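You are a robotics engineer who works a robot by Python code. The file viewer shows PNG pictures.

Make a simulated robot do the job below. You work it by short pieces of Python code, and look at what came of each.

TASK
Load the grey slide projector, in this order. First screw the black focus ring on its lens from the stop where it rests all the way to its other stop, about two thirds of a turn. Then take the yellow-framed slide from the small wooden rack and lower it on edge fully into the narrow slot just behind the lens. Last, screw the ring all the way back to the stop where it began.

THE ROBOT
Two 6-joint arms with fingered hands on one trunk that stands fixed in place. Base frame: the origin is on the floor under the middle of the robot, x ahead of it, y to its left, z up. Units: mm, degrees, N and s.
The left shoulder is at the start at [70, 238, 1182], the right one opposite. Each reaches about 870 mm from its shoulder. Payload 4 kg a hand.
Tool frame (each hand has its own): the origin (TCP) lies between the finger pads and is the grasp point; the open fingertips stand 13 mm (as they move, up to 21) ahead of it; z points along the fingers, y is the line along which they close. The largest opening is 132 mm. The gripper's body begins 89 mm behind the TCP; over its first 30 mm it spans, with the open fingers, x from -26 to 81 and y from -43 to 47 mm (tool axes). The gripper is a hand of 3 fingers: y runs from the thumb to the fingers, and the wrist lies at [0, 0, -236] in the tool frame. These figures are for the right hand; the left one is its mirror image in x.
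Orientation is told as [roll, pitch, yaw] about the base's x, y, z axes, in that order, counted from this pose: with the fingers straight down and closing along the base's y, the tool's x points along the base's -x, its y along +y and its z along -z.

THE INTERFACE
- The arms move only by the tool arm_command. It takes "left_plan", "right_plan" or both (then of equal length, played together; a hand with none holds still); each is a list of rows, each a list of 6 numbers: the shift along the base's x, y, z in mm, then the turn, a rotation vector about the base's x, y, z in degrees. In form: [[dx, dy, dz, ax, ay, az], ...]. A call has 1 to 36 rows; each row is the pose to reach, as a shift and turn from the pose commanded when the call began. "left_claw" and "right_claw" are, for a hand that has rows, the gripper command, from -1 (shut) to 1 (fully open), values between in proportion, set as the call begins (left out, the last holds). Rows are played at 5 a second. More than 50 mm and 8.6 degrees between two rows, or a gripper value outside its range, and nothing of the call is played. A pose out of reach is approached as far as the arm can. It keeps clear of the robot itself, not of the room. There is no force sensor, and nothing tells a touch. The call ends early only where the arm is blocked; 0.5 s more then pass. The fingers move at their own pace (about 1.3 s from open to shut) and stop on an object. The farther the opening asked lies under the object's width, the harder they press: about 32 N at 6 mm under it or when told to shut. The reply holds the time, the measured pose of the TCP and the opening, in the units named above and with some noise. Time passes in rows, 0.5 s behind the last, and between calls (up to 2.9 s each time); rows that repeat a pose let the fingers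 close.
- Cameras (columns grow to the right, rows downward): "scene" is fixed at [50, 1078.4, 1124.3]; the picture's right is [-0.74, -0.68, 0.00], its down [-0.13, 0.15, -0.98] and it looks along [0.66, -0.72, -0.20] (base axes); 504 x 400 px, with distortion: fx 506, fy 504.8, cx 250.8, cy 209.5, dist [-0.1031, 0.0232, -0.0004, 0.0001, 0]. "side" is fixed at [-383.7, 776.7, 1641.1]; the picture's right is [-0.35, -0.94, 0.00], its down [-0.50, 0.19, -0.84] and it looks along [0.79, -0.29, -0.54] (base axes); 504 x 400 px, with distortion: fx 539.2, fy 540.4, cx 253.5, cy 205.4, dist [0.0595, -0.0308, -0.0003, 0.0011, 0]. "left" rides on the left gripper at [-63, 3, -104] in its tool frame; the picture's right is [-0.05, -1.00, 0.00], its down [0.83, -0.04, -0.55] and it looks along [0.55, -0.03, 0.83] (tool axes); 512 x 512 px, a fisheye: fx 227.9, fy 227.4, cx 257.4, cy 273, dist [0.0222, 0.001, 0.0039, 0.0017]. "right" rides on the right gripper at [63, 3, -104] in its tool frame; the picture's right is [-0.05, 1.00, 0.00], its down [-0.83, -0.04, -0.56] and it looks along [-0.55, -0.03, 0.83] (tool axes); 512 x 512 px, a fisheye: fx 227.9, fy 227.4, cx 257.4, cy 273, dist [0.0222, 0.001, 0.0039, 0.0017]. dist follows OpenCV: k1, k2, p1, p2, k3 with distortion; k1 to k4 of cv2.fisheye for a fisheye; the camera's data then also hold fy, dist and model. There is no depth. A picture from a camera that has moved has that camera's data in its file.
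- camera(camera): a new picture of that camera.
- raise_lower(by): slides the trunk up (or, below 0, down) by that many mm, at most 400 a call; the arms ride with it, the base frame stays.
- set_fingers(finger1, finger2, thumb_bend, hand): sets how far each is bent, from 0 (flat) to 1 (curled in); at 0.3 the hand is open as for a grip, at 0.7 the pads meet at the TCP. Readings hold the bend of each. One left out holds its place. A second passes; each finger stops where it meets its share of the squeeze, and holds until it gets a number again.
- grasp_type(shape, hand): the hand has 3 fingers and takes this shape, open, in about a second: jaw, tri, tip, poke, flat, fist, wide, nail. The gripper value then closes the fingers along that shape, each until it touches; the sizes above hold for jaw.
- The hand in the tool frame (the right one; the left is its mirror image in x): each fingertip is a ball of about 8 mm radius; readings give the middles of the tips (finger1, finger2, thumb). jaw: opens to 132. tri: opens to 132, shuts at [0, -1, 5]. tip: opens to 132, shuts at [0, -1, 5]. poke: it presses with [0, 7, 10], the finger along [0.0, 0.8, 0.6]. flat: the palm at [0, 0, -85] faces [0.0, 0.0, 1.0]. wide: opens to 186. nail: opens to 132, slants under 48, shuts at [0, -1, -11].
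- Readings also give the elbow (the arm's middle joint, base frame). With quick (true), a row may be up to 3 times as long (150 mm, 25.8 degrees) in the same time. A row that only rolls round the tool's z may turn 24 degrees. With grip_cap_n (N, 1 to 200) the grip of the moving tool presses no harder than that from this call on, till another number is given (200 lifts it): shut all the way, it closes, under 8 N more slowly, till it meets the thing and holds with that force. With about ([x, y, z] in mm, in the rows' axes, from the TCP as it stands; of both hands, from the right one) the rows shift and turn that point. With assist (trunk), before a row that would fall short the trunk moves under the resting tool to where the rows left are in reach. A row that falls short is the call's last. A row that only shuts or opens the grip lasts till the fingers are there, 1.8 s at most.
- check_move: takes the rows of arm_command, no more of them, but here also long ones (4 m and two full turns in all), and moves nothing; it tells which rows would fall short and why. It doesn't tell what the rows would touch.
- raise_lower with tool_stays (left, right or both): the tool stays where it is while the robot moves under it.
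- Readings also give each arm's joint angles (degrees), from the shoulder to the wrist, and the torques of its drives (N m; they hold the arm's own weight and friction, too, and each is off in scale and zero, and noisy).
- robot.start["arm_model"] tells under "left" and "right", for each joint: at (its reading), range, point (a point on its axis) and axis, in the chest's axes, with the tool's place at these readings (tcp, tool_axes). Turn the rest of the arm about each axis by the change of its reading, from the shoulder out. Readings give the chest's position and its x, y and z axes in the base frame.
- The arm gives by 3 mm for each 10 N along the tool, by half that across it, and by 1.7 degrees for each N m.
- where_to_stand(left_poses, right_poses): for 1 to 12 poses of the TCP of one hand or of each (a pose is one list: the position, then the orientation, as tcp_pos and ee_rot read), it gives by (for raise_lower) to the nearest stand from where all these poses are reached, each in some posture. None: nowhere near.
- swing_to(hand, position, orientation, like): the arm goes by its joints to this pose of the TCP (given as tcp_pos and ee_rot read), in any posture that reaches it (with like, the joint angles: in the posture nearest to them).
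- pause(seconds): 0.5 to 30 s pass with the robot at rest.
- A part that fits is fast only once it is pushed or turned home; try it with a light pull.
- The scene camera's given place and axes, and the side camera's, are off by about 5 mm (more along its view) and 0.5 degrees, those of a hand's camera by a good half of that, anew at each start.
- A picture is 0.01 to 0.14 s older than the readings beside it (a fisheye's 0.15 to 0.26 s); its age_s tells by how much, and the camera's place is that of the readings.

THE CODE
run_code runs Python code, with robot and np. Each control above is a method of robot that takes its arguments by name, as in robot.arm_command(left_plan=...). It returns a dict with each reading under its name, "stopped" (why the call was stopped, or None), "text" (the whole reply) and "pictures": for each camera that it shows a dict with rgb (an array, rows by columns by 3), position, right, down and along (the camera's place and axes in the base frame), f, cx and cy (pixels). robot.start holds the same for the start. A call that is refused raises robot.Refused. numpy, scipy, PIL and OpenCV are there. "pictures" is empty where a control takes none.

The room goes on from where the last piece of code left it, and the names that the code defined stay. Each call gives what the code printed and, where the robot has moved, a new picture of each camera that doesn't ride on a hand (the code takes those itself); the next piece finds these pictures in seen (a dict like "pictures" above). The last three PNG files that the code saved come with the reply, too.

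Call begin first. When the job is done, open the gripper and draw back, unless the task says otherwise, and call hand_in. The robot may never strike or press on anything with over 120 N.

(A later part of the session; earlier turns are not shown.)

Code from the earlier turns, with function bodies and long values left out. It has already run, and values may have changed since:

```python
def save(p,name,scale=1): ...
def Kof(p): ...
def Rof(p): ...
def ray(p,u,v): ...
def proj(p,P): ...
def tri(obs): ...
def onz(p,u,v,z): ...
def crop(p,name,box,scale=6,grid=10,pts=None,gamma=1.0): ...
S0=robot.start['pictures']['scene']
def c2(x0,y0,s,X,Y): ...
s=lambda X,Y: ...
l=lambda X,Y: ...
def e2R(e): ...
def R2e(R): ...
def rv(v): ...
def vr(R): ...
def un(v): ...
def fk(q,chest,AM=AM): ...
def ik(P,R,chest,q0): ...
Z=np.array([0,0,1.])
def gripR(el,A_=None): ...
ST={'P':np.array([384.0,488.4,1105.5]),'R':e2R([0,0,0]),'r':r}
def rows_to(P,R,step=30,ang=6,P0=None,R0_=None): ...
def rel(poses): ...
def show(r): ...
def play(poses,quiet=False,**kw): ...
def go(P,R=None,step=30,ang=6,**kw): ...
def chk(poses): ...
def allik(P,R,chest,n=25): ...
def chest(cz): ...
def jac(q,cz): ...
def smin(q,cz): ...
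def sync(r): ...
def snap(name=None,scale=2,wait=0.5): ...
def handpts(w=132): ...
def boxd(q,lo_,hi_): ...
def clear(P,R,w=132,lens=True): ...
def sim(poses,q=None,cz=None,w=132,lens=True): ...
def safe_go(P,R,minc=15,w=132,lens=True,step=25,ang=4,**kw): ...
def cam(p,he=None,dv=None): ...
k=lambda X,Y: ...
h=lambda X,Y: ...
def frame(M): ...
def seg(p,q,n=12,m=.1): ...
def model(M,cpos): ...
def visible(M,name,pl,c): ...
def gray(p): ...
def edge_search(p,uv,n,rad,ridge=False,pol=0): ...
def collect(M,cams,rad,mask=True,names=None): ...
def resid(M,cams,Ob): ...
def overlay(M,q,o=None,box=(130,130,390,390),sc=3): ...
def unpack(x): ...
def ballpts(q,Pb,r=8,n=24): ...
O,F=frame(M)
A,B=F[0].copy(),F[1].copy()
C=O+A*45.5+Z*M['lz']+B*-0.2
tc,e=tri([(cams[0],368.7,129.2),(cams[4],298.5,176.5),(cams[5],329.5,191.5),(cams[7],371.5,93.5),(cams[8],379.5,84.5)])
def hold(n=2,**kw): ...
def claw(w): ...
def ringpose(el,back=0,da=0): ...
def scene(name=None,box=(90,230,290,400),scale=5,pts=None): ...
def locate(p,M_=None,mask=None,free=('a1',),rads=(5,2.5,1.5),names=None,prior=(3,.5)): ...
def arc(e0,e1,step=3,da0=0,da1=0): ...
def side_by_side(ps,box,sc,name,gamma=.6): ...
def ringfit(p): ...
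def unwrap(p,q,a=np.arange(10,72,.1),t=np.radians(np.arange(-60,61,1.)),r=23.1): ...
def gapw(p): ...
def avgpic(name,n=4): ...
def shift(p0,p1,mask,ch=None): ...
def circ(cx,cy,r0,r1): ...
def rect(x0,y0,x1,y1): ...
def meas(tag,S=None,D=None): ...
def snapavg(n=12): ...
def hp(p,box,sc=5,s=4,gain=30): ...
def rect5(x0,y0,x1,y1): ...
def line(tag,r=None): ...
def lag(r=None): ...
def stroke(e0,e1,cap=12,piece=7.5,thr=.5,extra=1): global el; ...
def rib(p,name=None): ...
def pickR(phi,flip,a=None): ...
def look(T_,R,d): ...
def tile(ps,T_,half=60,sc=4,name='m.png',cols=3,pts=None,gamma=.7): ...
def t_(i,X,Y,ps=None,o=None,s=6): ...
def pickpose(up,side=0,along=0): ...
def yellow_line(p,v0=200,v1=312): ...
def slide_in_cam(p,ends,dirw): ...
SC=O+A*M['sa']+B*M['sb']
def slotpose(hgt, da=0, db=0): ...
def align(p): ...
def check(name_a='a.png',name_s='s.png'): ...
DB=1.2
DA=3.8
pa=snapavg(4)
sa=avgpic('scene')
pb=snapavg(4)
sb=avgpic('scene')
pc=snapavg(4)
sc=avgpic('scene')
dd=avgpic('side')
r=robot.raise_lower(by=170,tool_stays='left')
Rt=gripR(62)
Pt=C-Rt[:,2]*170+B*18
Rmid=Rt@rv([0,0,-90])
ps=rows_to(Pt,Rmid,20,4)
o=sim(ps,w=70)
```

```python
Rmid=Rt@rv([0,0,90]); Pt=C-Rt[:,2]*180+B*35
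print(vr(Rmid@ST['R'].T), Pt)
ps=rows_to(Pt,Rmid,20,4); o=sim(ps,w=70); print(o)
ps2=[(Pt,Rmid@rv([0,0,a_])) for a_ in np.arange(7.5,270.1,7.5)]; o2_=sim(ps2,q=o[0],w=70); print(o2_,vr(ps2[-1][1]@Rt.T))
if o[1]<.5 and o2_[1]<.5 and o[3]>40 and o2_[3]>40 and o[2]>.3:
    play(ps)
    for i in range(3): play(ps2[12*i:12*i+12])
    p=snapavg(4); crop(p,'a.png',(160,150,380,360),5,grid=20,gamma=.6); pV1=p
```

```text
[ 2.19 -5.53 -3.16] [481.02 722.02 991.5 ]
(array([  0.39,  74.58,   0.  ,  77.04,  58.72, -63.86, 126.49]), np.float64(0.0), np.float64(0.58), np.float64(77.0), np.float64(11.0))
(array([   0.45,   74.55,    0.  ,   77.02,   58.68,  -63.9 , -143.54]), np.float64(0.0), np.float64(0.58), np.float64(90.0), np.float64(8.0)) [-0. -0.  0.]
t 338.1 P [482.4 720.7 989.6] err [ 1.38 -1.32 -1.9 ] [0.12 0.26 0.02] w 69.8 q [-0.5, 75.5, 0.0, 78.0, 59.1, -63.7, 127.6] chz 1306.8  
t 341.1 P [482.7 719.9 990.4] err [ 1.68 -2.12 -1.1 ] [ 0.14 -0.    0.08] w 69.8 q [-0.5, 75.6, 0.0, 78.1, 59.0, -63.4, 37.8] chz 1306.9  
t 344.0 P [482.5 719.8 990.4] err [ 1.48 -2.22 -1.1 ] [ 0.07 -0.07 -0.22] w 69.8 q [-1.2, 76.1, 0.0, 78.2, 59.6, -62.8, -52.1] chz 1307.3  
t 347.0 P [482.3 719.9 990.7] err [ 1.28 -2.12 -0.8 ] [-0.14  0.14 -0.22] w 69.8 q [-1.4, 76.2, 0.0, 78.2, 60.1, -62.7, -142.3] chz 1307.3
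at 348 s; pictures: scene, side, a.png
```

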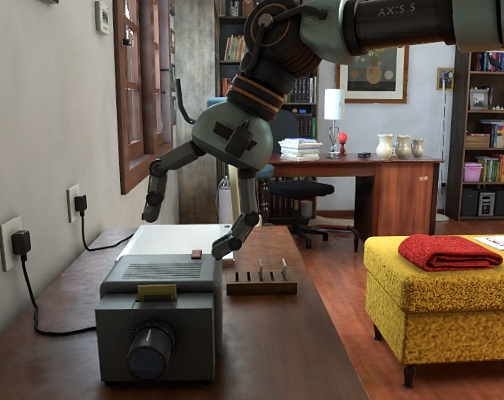

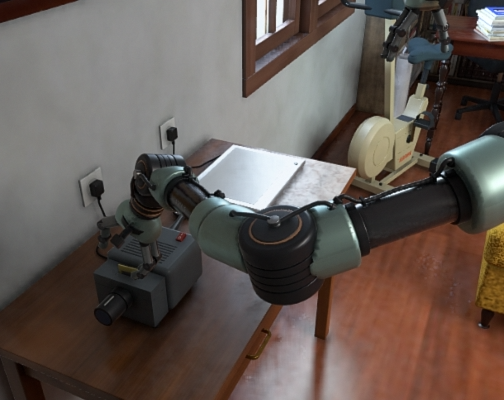

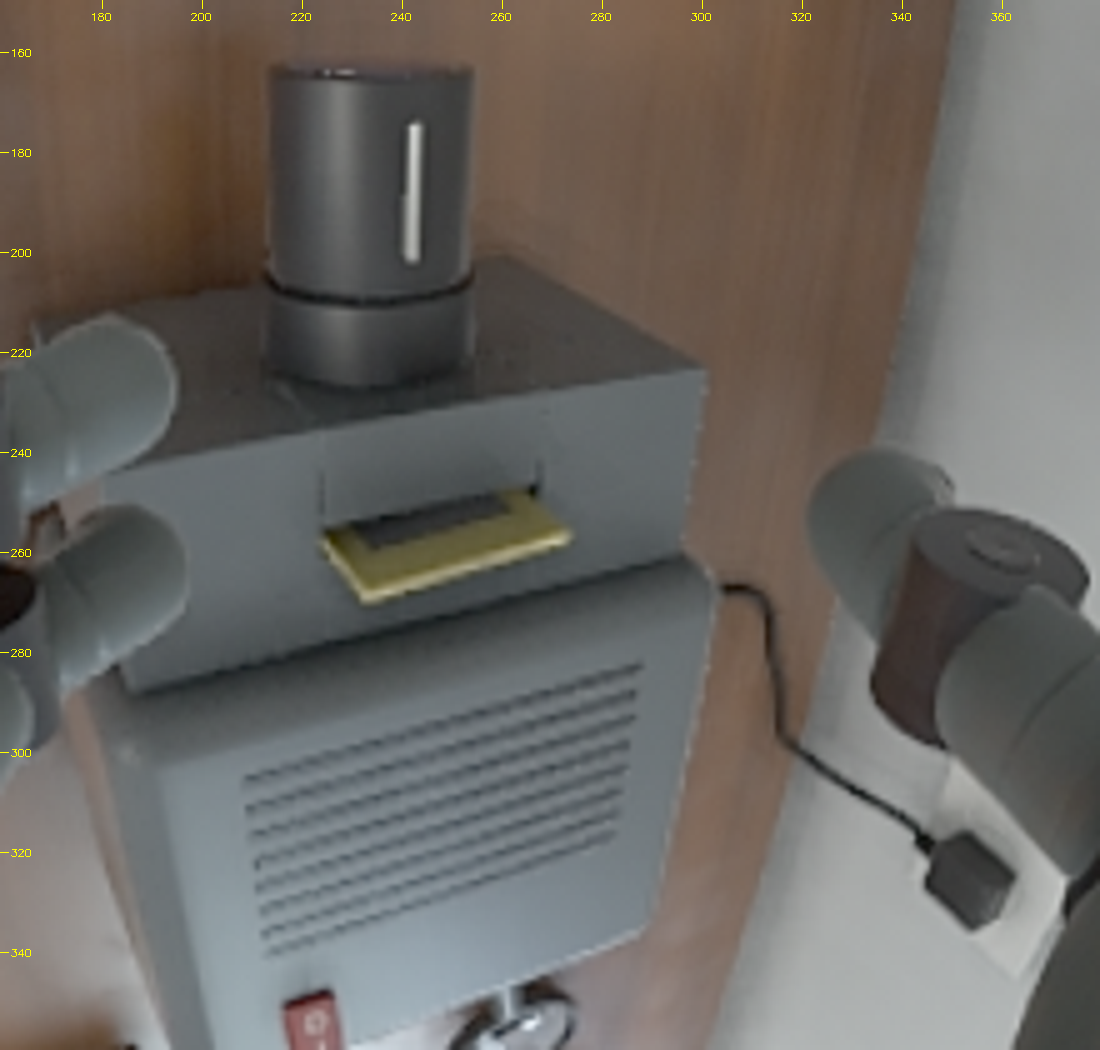

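```python
safe_go(*ringpose(55,85),w=72,minc=5)
safe_go(C-gripR(32)[:,2]*70+Z*22,gripR(32),w=72,minc=5)
pV2=snapavg(8)
L2=locate(pV2,free=(),names=['ft','nt','fn','ff','fb','r1','r2','rf']); print(L2['dv'],L2['res'])
pts=[SC+B*b_+Z*z_ for b_ in (-26,24) for z_ in (22,)]+[O+B*b_-Z*28 for b_ in (-70,-60,-50,-40,40,50,60,70)]
crop(pV2,'a.png',(180,200,340,360),7,grid=20,gamma=.55,pts=proj(L2['q'],pts))
```

```text
t 349.3 P [480.  719.3 906.1] err [ 0.45 -1.27 -0.47] [-0.49  0.07 -0.12] w 69.8 q [-5.9, 66.0, 0.0, 76.7, 44.9, -50.6, -137.5] chz 1307.4  
t 351.0 P [474.9 713.9 889.9] err [ 0.87 -1.17 -1.77] [-0.35 -0.07 -0.02] w 69.8 q [-19.0, 60.5, 0.0, 84.0, -2.7, -36.0, -96.2] chz 1307.4  
[ 0.2  -0.53  0.07 -0.07  0.09 -0.03] 0.12494691689248834
at 351 s; pictures: scene, side, a.png
```

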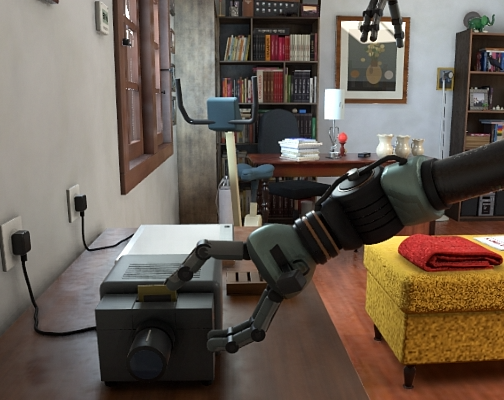

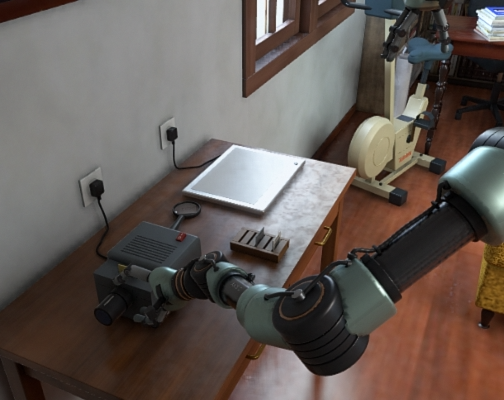

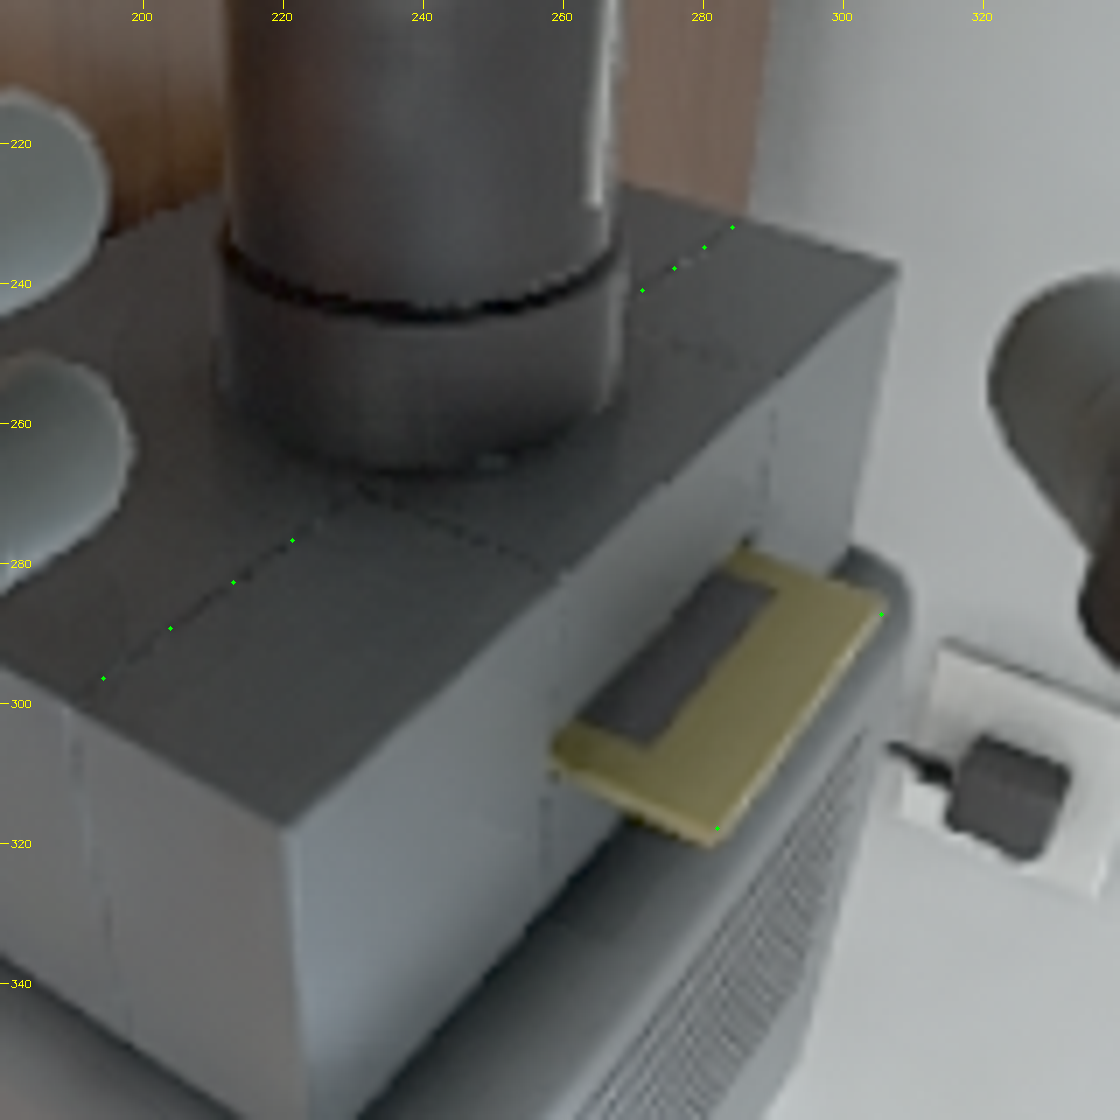

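```python
hold(2,left_claw=claw(73))
go(*ringpose(50,50),step=12,ang=4)
r=robot.raise_lower(by=1222-ST['r']['chest position'][2],tool_stays='left'); ST['r']=r; show(r)
go(*ringpose(50,15),step=8,quiet=True); go(*ringpose(50),step=5,quiet=True); el=50
for e1 in (50,65):
    if e1!=el: play(arc(el,e1),quiet=True); el=e1
    p=snapavg(3); L=locate(p,free=()); line(el); print('    dv',L['dv'],'ring in tool',L['Ct'],'res',round(L['res'],2),rib(p))
save(p,'l.png',2)
```

```text
t 353.4 P [492.4 730.4 873.1] err [ 1.32 -1.62 -1.89] [-0.49  0.36 -0.02] w 73.5 q [-1.1, 57.7, 0.0, 70.2, 34.8, -44.9, -139.8] chz 1307.3  
t 355.3 P [493.9 731.  874.4] err [ 2.82 -1.02 -0.59] [-0.21  0.21 -0.12] w 73.5 q [-10.0, 74.5, 0.0, 81.0, 45.8, -47.9, -129.3] chz 1222.7  
50 errT [ 1.97 -0.83  1.72] rotABZ [ 0.3  -0.1   0.08] fkA -0.05 w 73.5 tq [ 8.06 15.21  2.89 -0.22  0.39  0.01]
    dv [-0.77 -0.59 -1.45 -0.37 -0.28 -0.31] ring in tool [-1.87 -0.66  2.96] res 0.11 (103.2, 27.6)
65 errT [ 0.84 -0.06  0.55] rotABZ [ 0.3  -0.1  -0.22] fkA 0.04 w 73.5 tq [10.52 13.72  4.13 -0.07  0.34  0.04]
    dv [ 0.65  0.37 -1.8  -0.37 -0.35 -0.11] ring in tool [-1.07  0.14  2.71] res 0.24 (93.5, 41.8)
at 360 s; pictures: scene, side, l.png
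```

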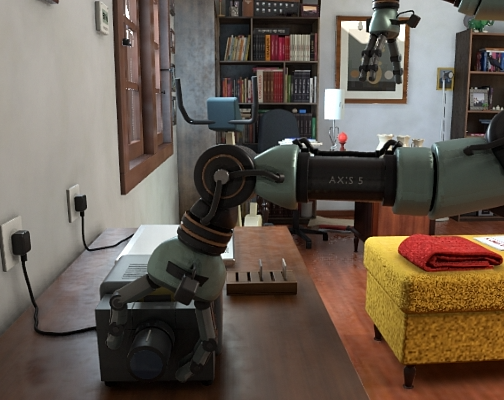

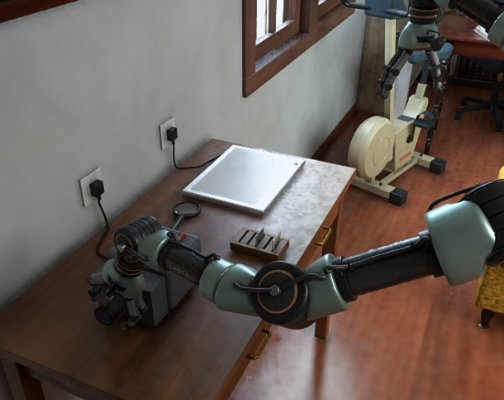

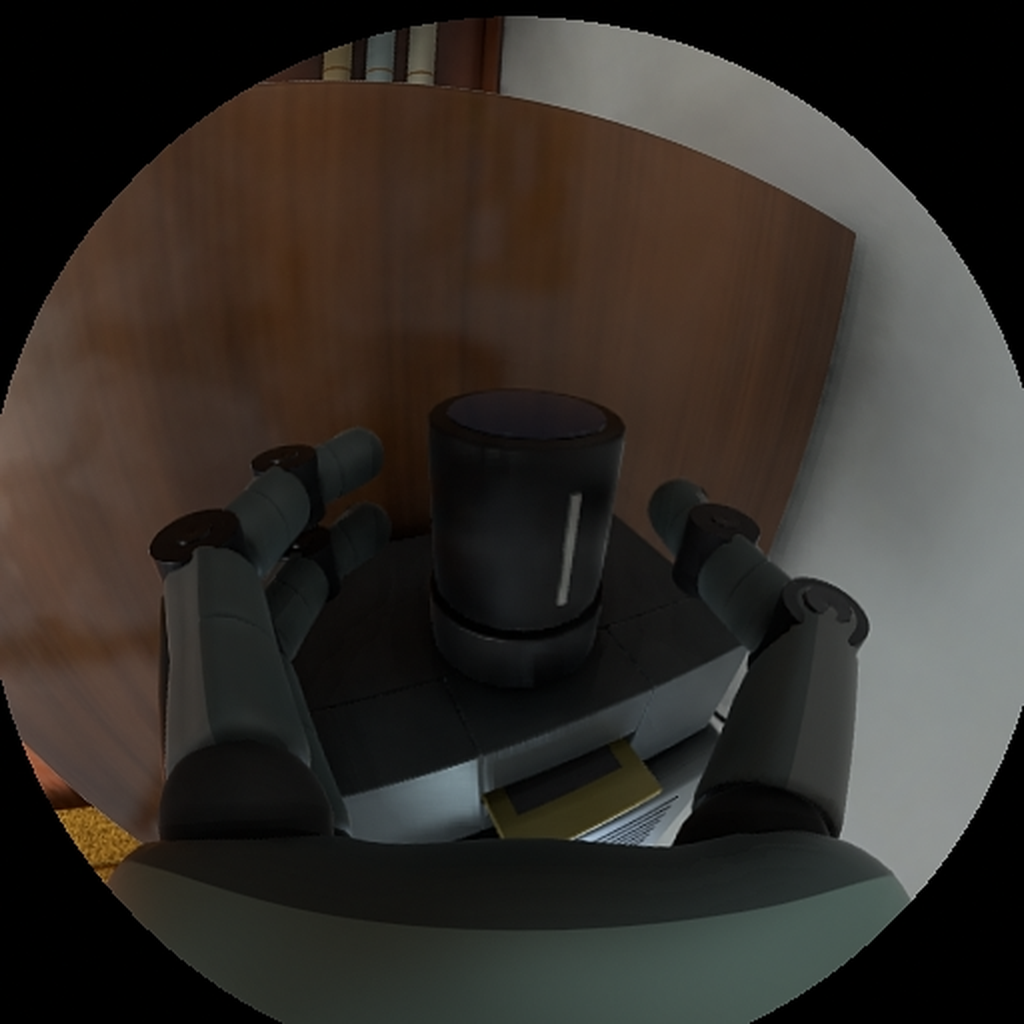

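```python
ST['P']=ST['P']+np.array([1.0,-.7,-1.0]); play([ringpose(65)]*2,quiet=True)
def strokeCW(e0,e1,cap=12,piece=7.5,thr=.55,extra=1):
    global el
    if abs(el-e0)>.01: play(arc(el,e0,4),quiet=True); el=e0
    p0=snap(); l0=lag(); r=hold(6,left_claw=-1,grip_cap_n=cap); w=r['left_width']
    assert 41<w<47,w
    n=int(round(abs(e1-e0)/piece)); ls=[]; hit=0
    for e in np.linspace(e0,e1,n+1)[1:]:
        play(arc(el,e,1.5),quiet=True); el=e; ls.append(lag())
        if ls[-1]-.25>thr: hit+=1
        if hit>extra: break
    w2=ST['r']['left_width']; pa=snap()
    r=hold(4,left_claw=claw(72)); pb=snap()
    uv=proj(cam(pb),tc)[0]; u,v=int(uv[0]),int(uv[1])
    print(f'stroke {e0}->{el:.1f} lag0 {l0:.1f} lags',np.array(ls).round(1),'released',round(lag(),1),'bg shift',shift(pb,pa,rect5(u-18,v-12,u+14,v+22)),'w',w,w2,'rib',rib(p0),rib(pb))
    return hit,pa,pb
ps=[]
for i in range(5):
    hit,pa,pb=strokeCW(65,20); ps.append(pb)
    if hit: break
side_by_side(ps,(195,180,335,360),3,'m.png')
```

```text
stroke 65->20.0 lag0 0.3 lags [0.2 0.3 0.1 0.3 0.1 0.3] released 0.1 bg shift [-0.17 -0.41] w 42.6 43.2 rib (93.2, 45.1) (52.1, 47.5)
stroke 65->20.0 lag0 0.2 lags [0.1 0.2 0.2 0.2 0.3 0.3] released 0.3 bg shift [-0.98 -0.33] w 42.5 42.0 rib (45.0, 53.0) (5.1, 50.3)
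stroke 65->20.0 lag0 -0.2 lags [-0.   0.2  0.2  0.1  0.4  0.3] released 0.0 bg shift [-0.45  0.26] w 43.2 42.6 rib (126.0, 5.8) (-42.6, 10.6)
stroke 65->20.0 lag0 0.1 lags [ 0.3  0.4  0.4  0.2 -0.   0.3] released 0.3 bg shift [-0.21 -0.37] w 42.4 43.0 rib (128.5, 2.4) (-40.7, 5.7)
stroke 65->20.0 lag0 0.3 lags [0.1 0.1 0.  0.2 0.2 0.2] released 0.2 bg shift [-0.91 -0.37] w 43.3 41.9 rib (0.0, 3.7) (-47.8, 4.4)
at 442 s; pictures: scene, side
```

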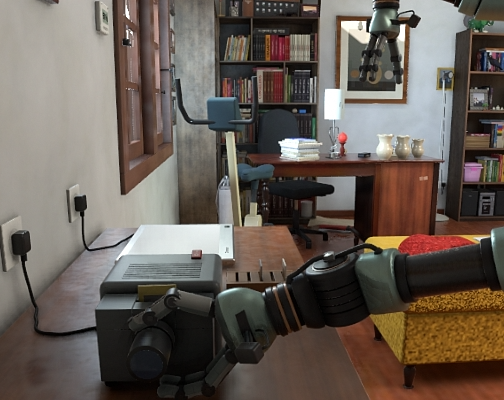

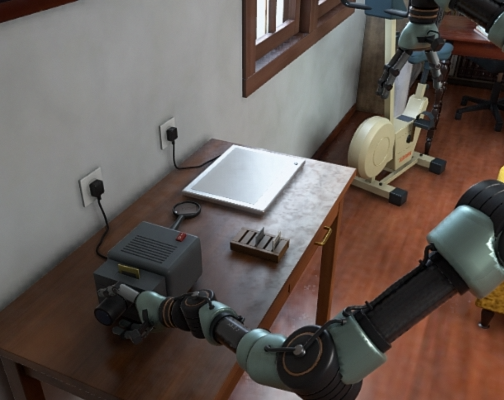

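```python
hit,pa,pb=strokeCW(65,26,cap=12,piece=3,thr=.45,extra=2)
print(hit,el)
sc=avgpic('scene'); meas('body',sc,False); crop(sc,'s.png',(90,250,260,400),5,grid=20,gamma=.6)
side_by_side(ps[:3],(195,180,335,360),3,'m.png')
```

```text
stroke 65->29.0 lag0 -0.1 lags [0.2 0.4 0.2 0.4 0.4 0.1 0.6 0.5 0.6 0.8 1.1 0.9] released 0.4 bg shift [ 1.97 -0.71] w 42.0 41.8 rib (127.7, 4.1) (41.1, 2.1)
3 29.0
body scene ring [ 0.27 -0.24] body [0.12 0.06] diff [ 0.16 -0.3 ]
at 459 s; pictures: scene, side, s.png, m.png
```

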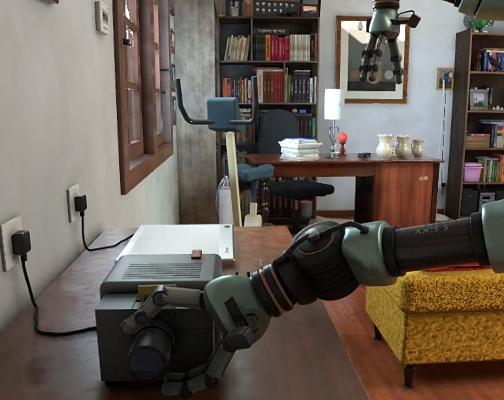

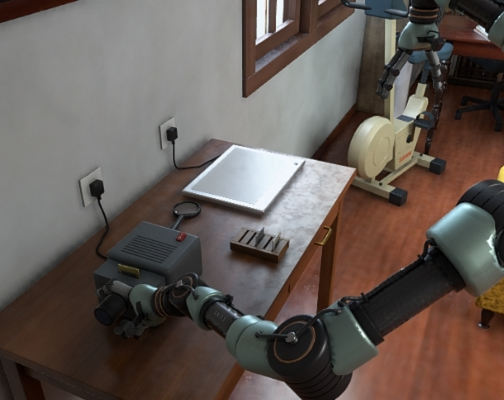

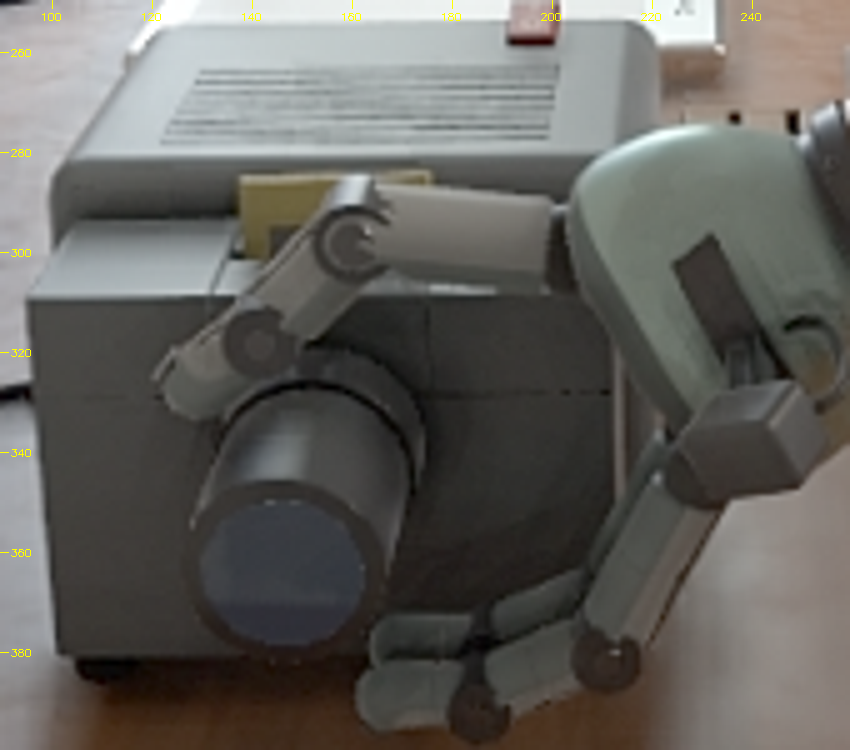

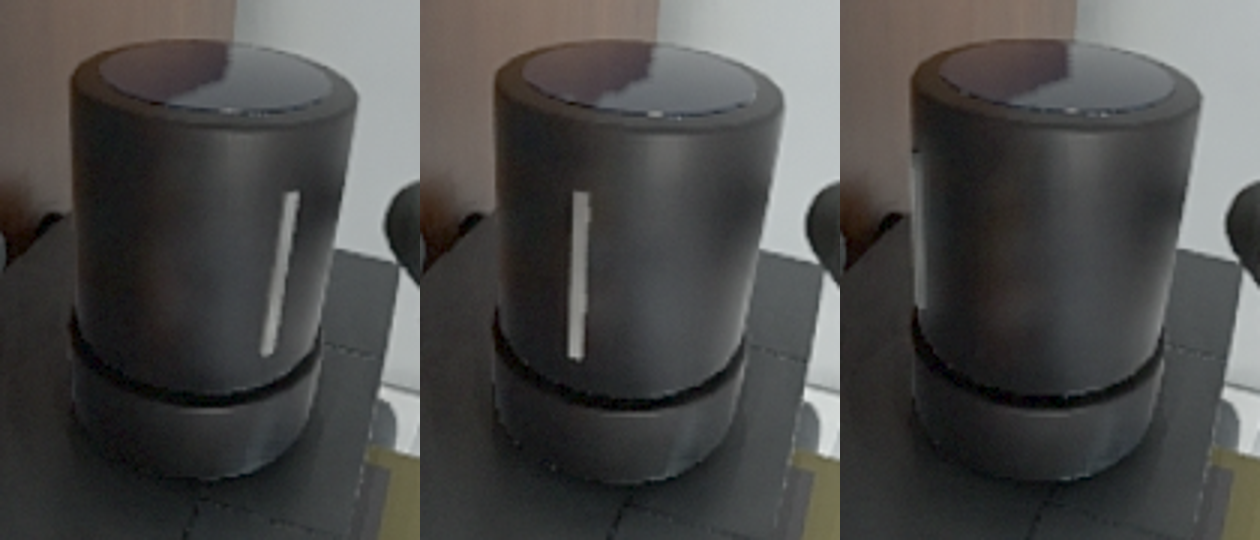

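```python
hit,pa,pb=strokeCW(62,50,cap=12,piece=2,thr=.45,extra=9)
sc=avgpic('scene'); meas('body',sc,False)
```

```text
stroke 62->50.0 lag0 -0.2 lags [0.5 0.4 0.8 0.7 0.9 0.5] released 0.0 bg shift [1.91 0.18] w 42.5 41.9 rib (1.4, 3.2) (113.8, 1.6)
body scene ring [ 0.25 -0.27] body [0.12 0.04] diff [ 0.13 -0.31]
at 471 s; pictures: scene, side
```

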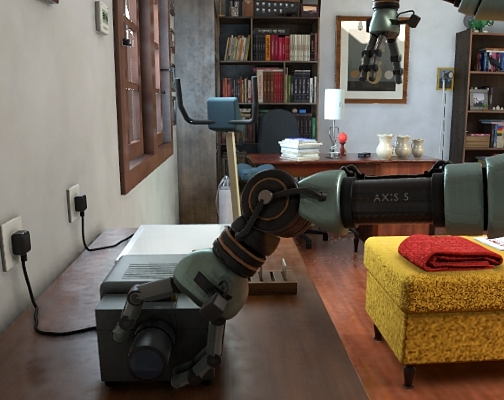

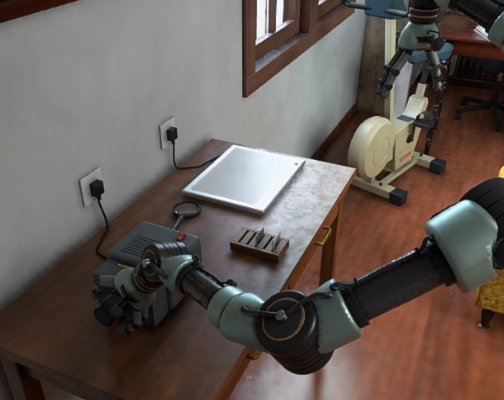

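```python
play(arc(el,58,3),quiet=True); el=58
go(*ringpose(58,60),step=10)
r=robot.raise_lower(by=100,tool_stays='left'); ST['r']=r
safe_go(ST['P']+Z*70-A*15,gripR(64),minc=5,w=72)
hold(4,left_claw=1,grip_cap_n=200)
pZ=snapavg(4)
safe_go(np.array([500,560,1080.]),gripR(64))
SZ=avgpic('scene'); DZ=avgpic('side'); meas('end',SZ,False)
print('rack',shift(S0,SZ,rect(224,281,300,298)),'other slides',shift(S0,SZ,rect(255,255,292,281)),'switch',shift(S0,SZ,rect(186,246,206,262)))
side_by_side([S0,SZ],(85,235,310,395),4,'s.png'); crop(pZ,'a.png',(160,150,380,380),4,grid=0,gamma=.6)
```

```text
t 473.9 P [491.3 732.3 886.7] err [-0.45 -0.38 -1.27] [ 0.07  0.07 -0.12] w 71.9 q [0.9, 71.0, 0.0, 75.8, 52.6, -59.4, -143.1] chz 1221.8  
t 477.2 P [501.3 721.9 954.2] err [-1.02 -0.14 -3.77] [-0.    0.   -0.02] w 71.9 q [13.2, 60.8, 0.0, 67.8, 46.5, -68.2, -152.5] chz 1321.0  
t 482.5 P [ 501.2  560.3 1077.6] err [ 1.2  0.3 -2.4] [-0.   -0.14 -0.22] w 132.0 q [10.7, 69.1, 0.0, 105.6, 50.2, -91.7, -123.7] chz 1321.0  
end scene ring [ 0.19 -0.15] body [ 0.11 -0.02] diff [ 0.08 -0.13]
rack [-0.01 -0.01] other slides [ 0.02 -0.04] switch [ 0.03 -0.04]
at 482 s; pictures: scene, side, s.png, a.png
```

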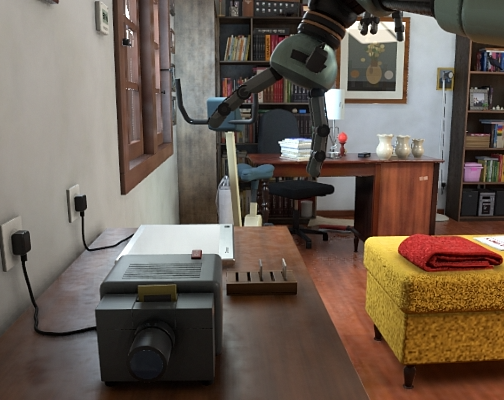

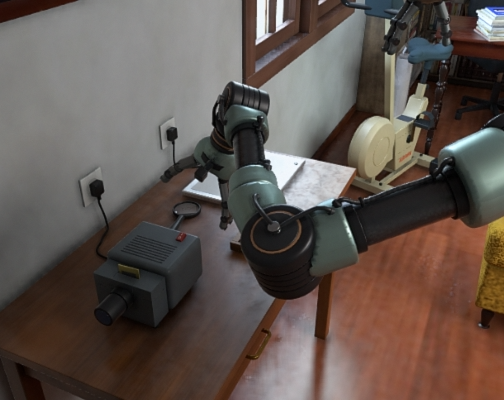

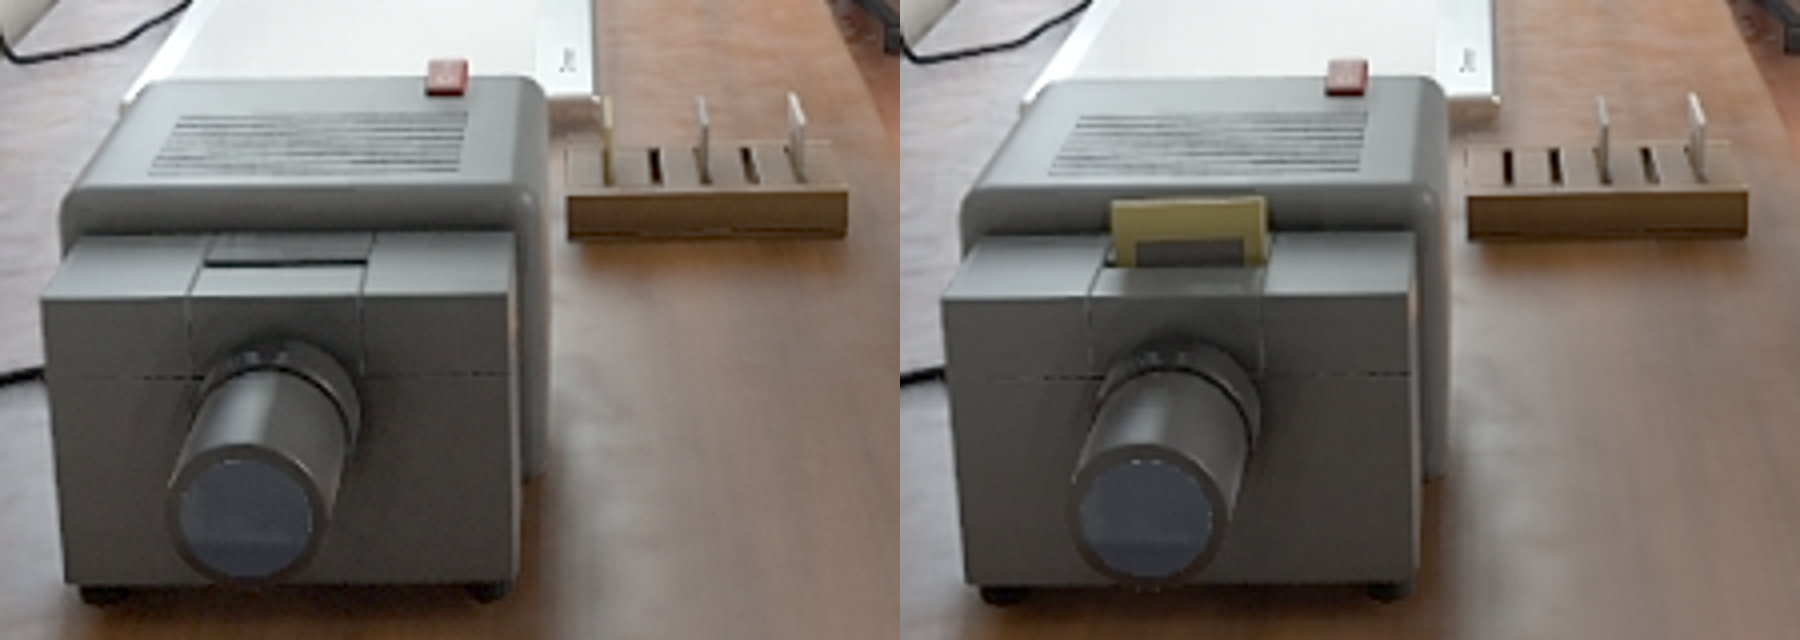

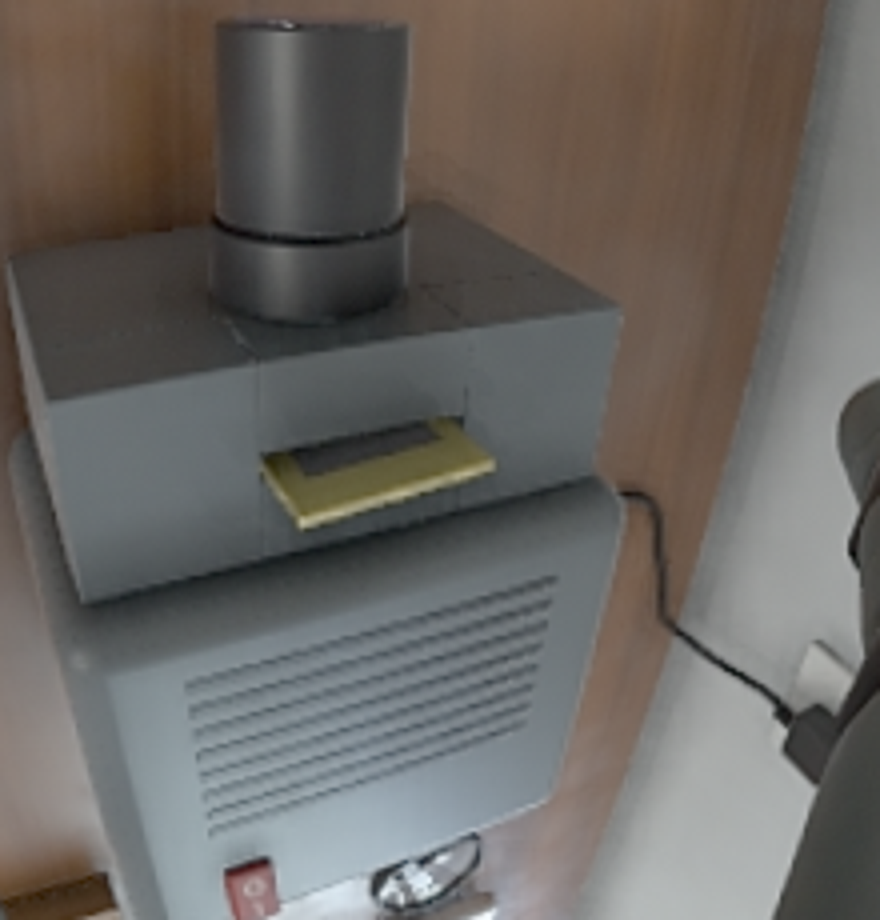

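Request:
hand_in()

```text
Handed in.
```

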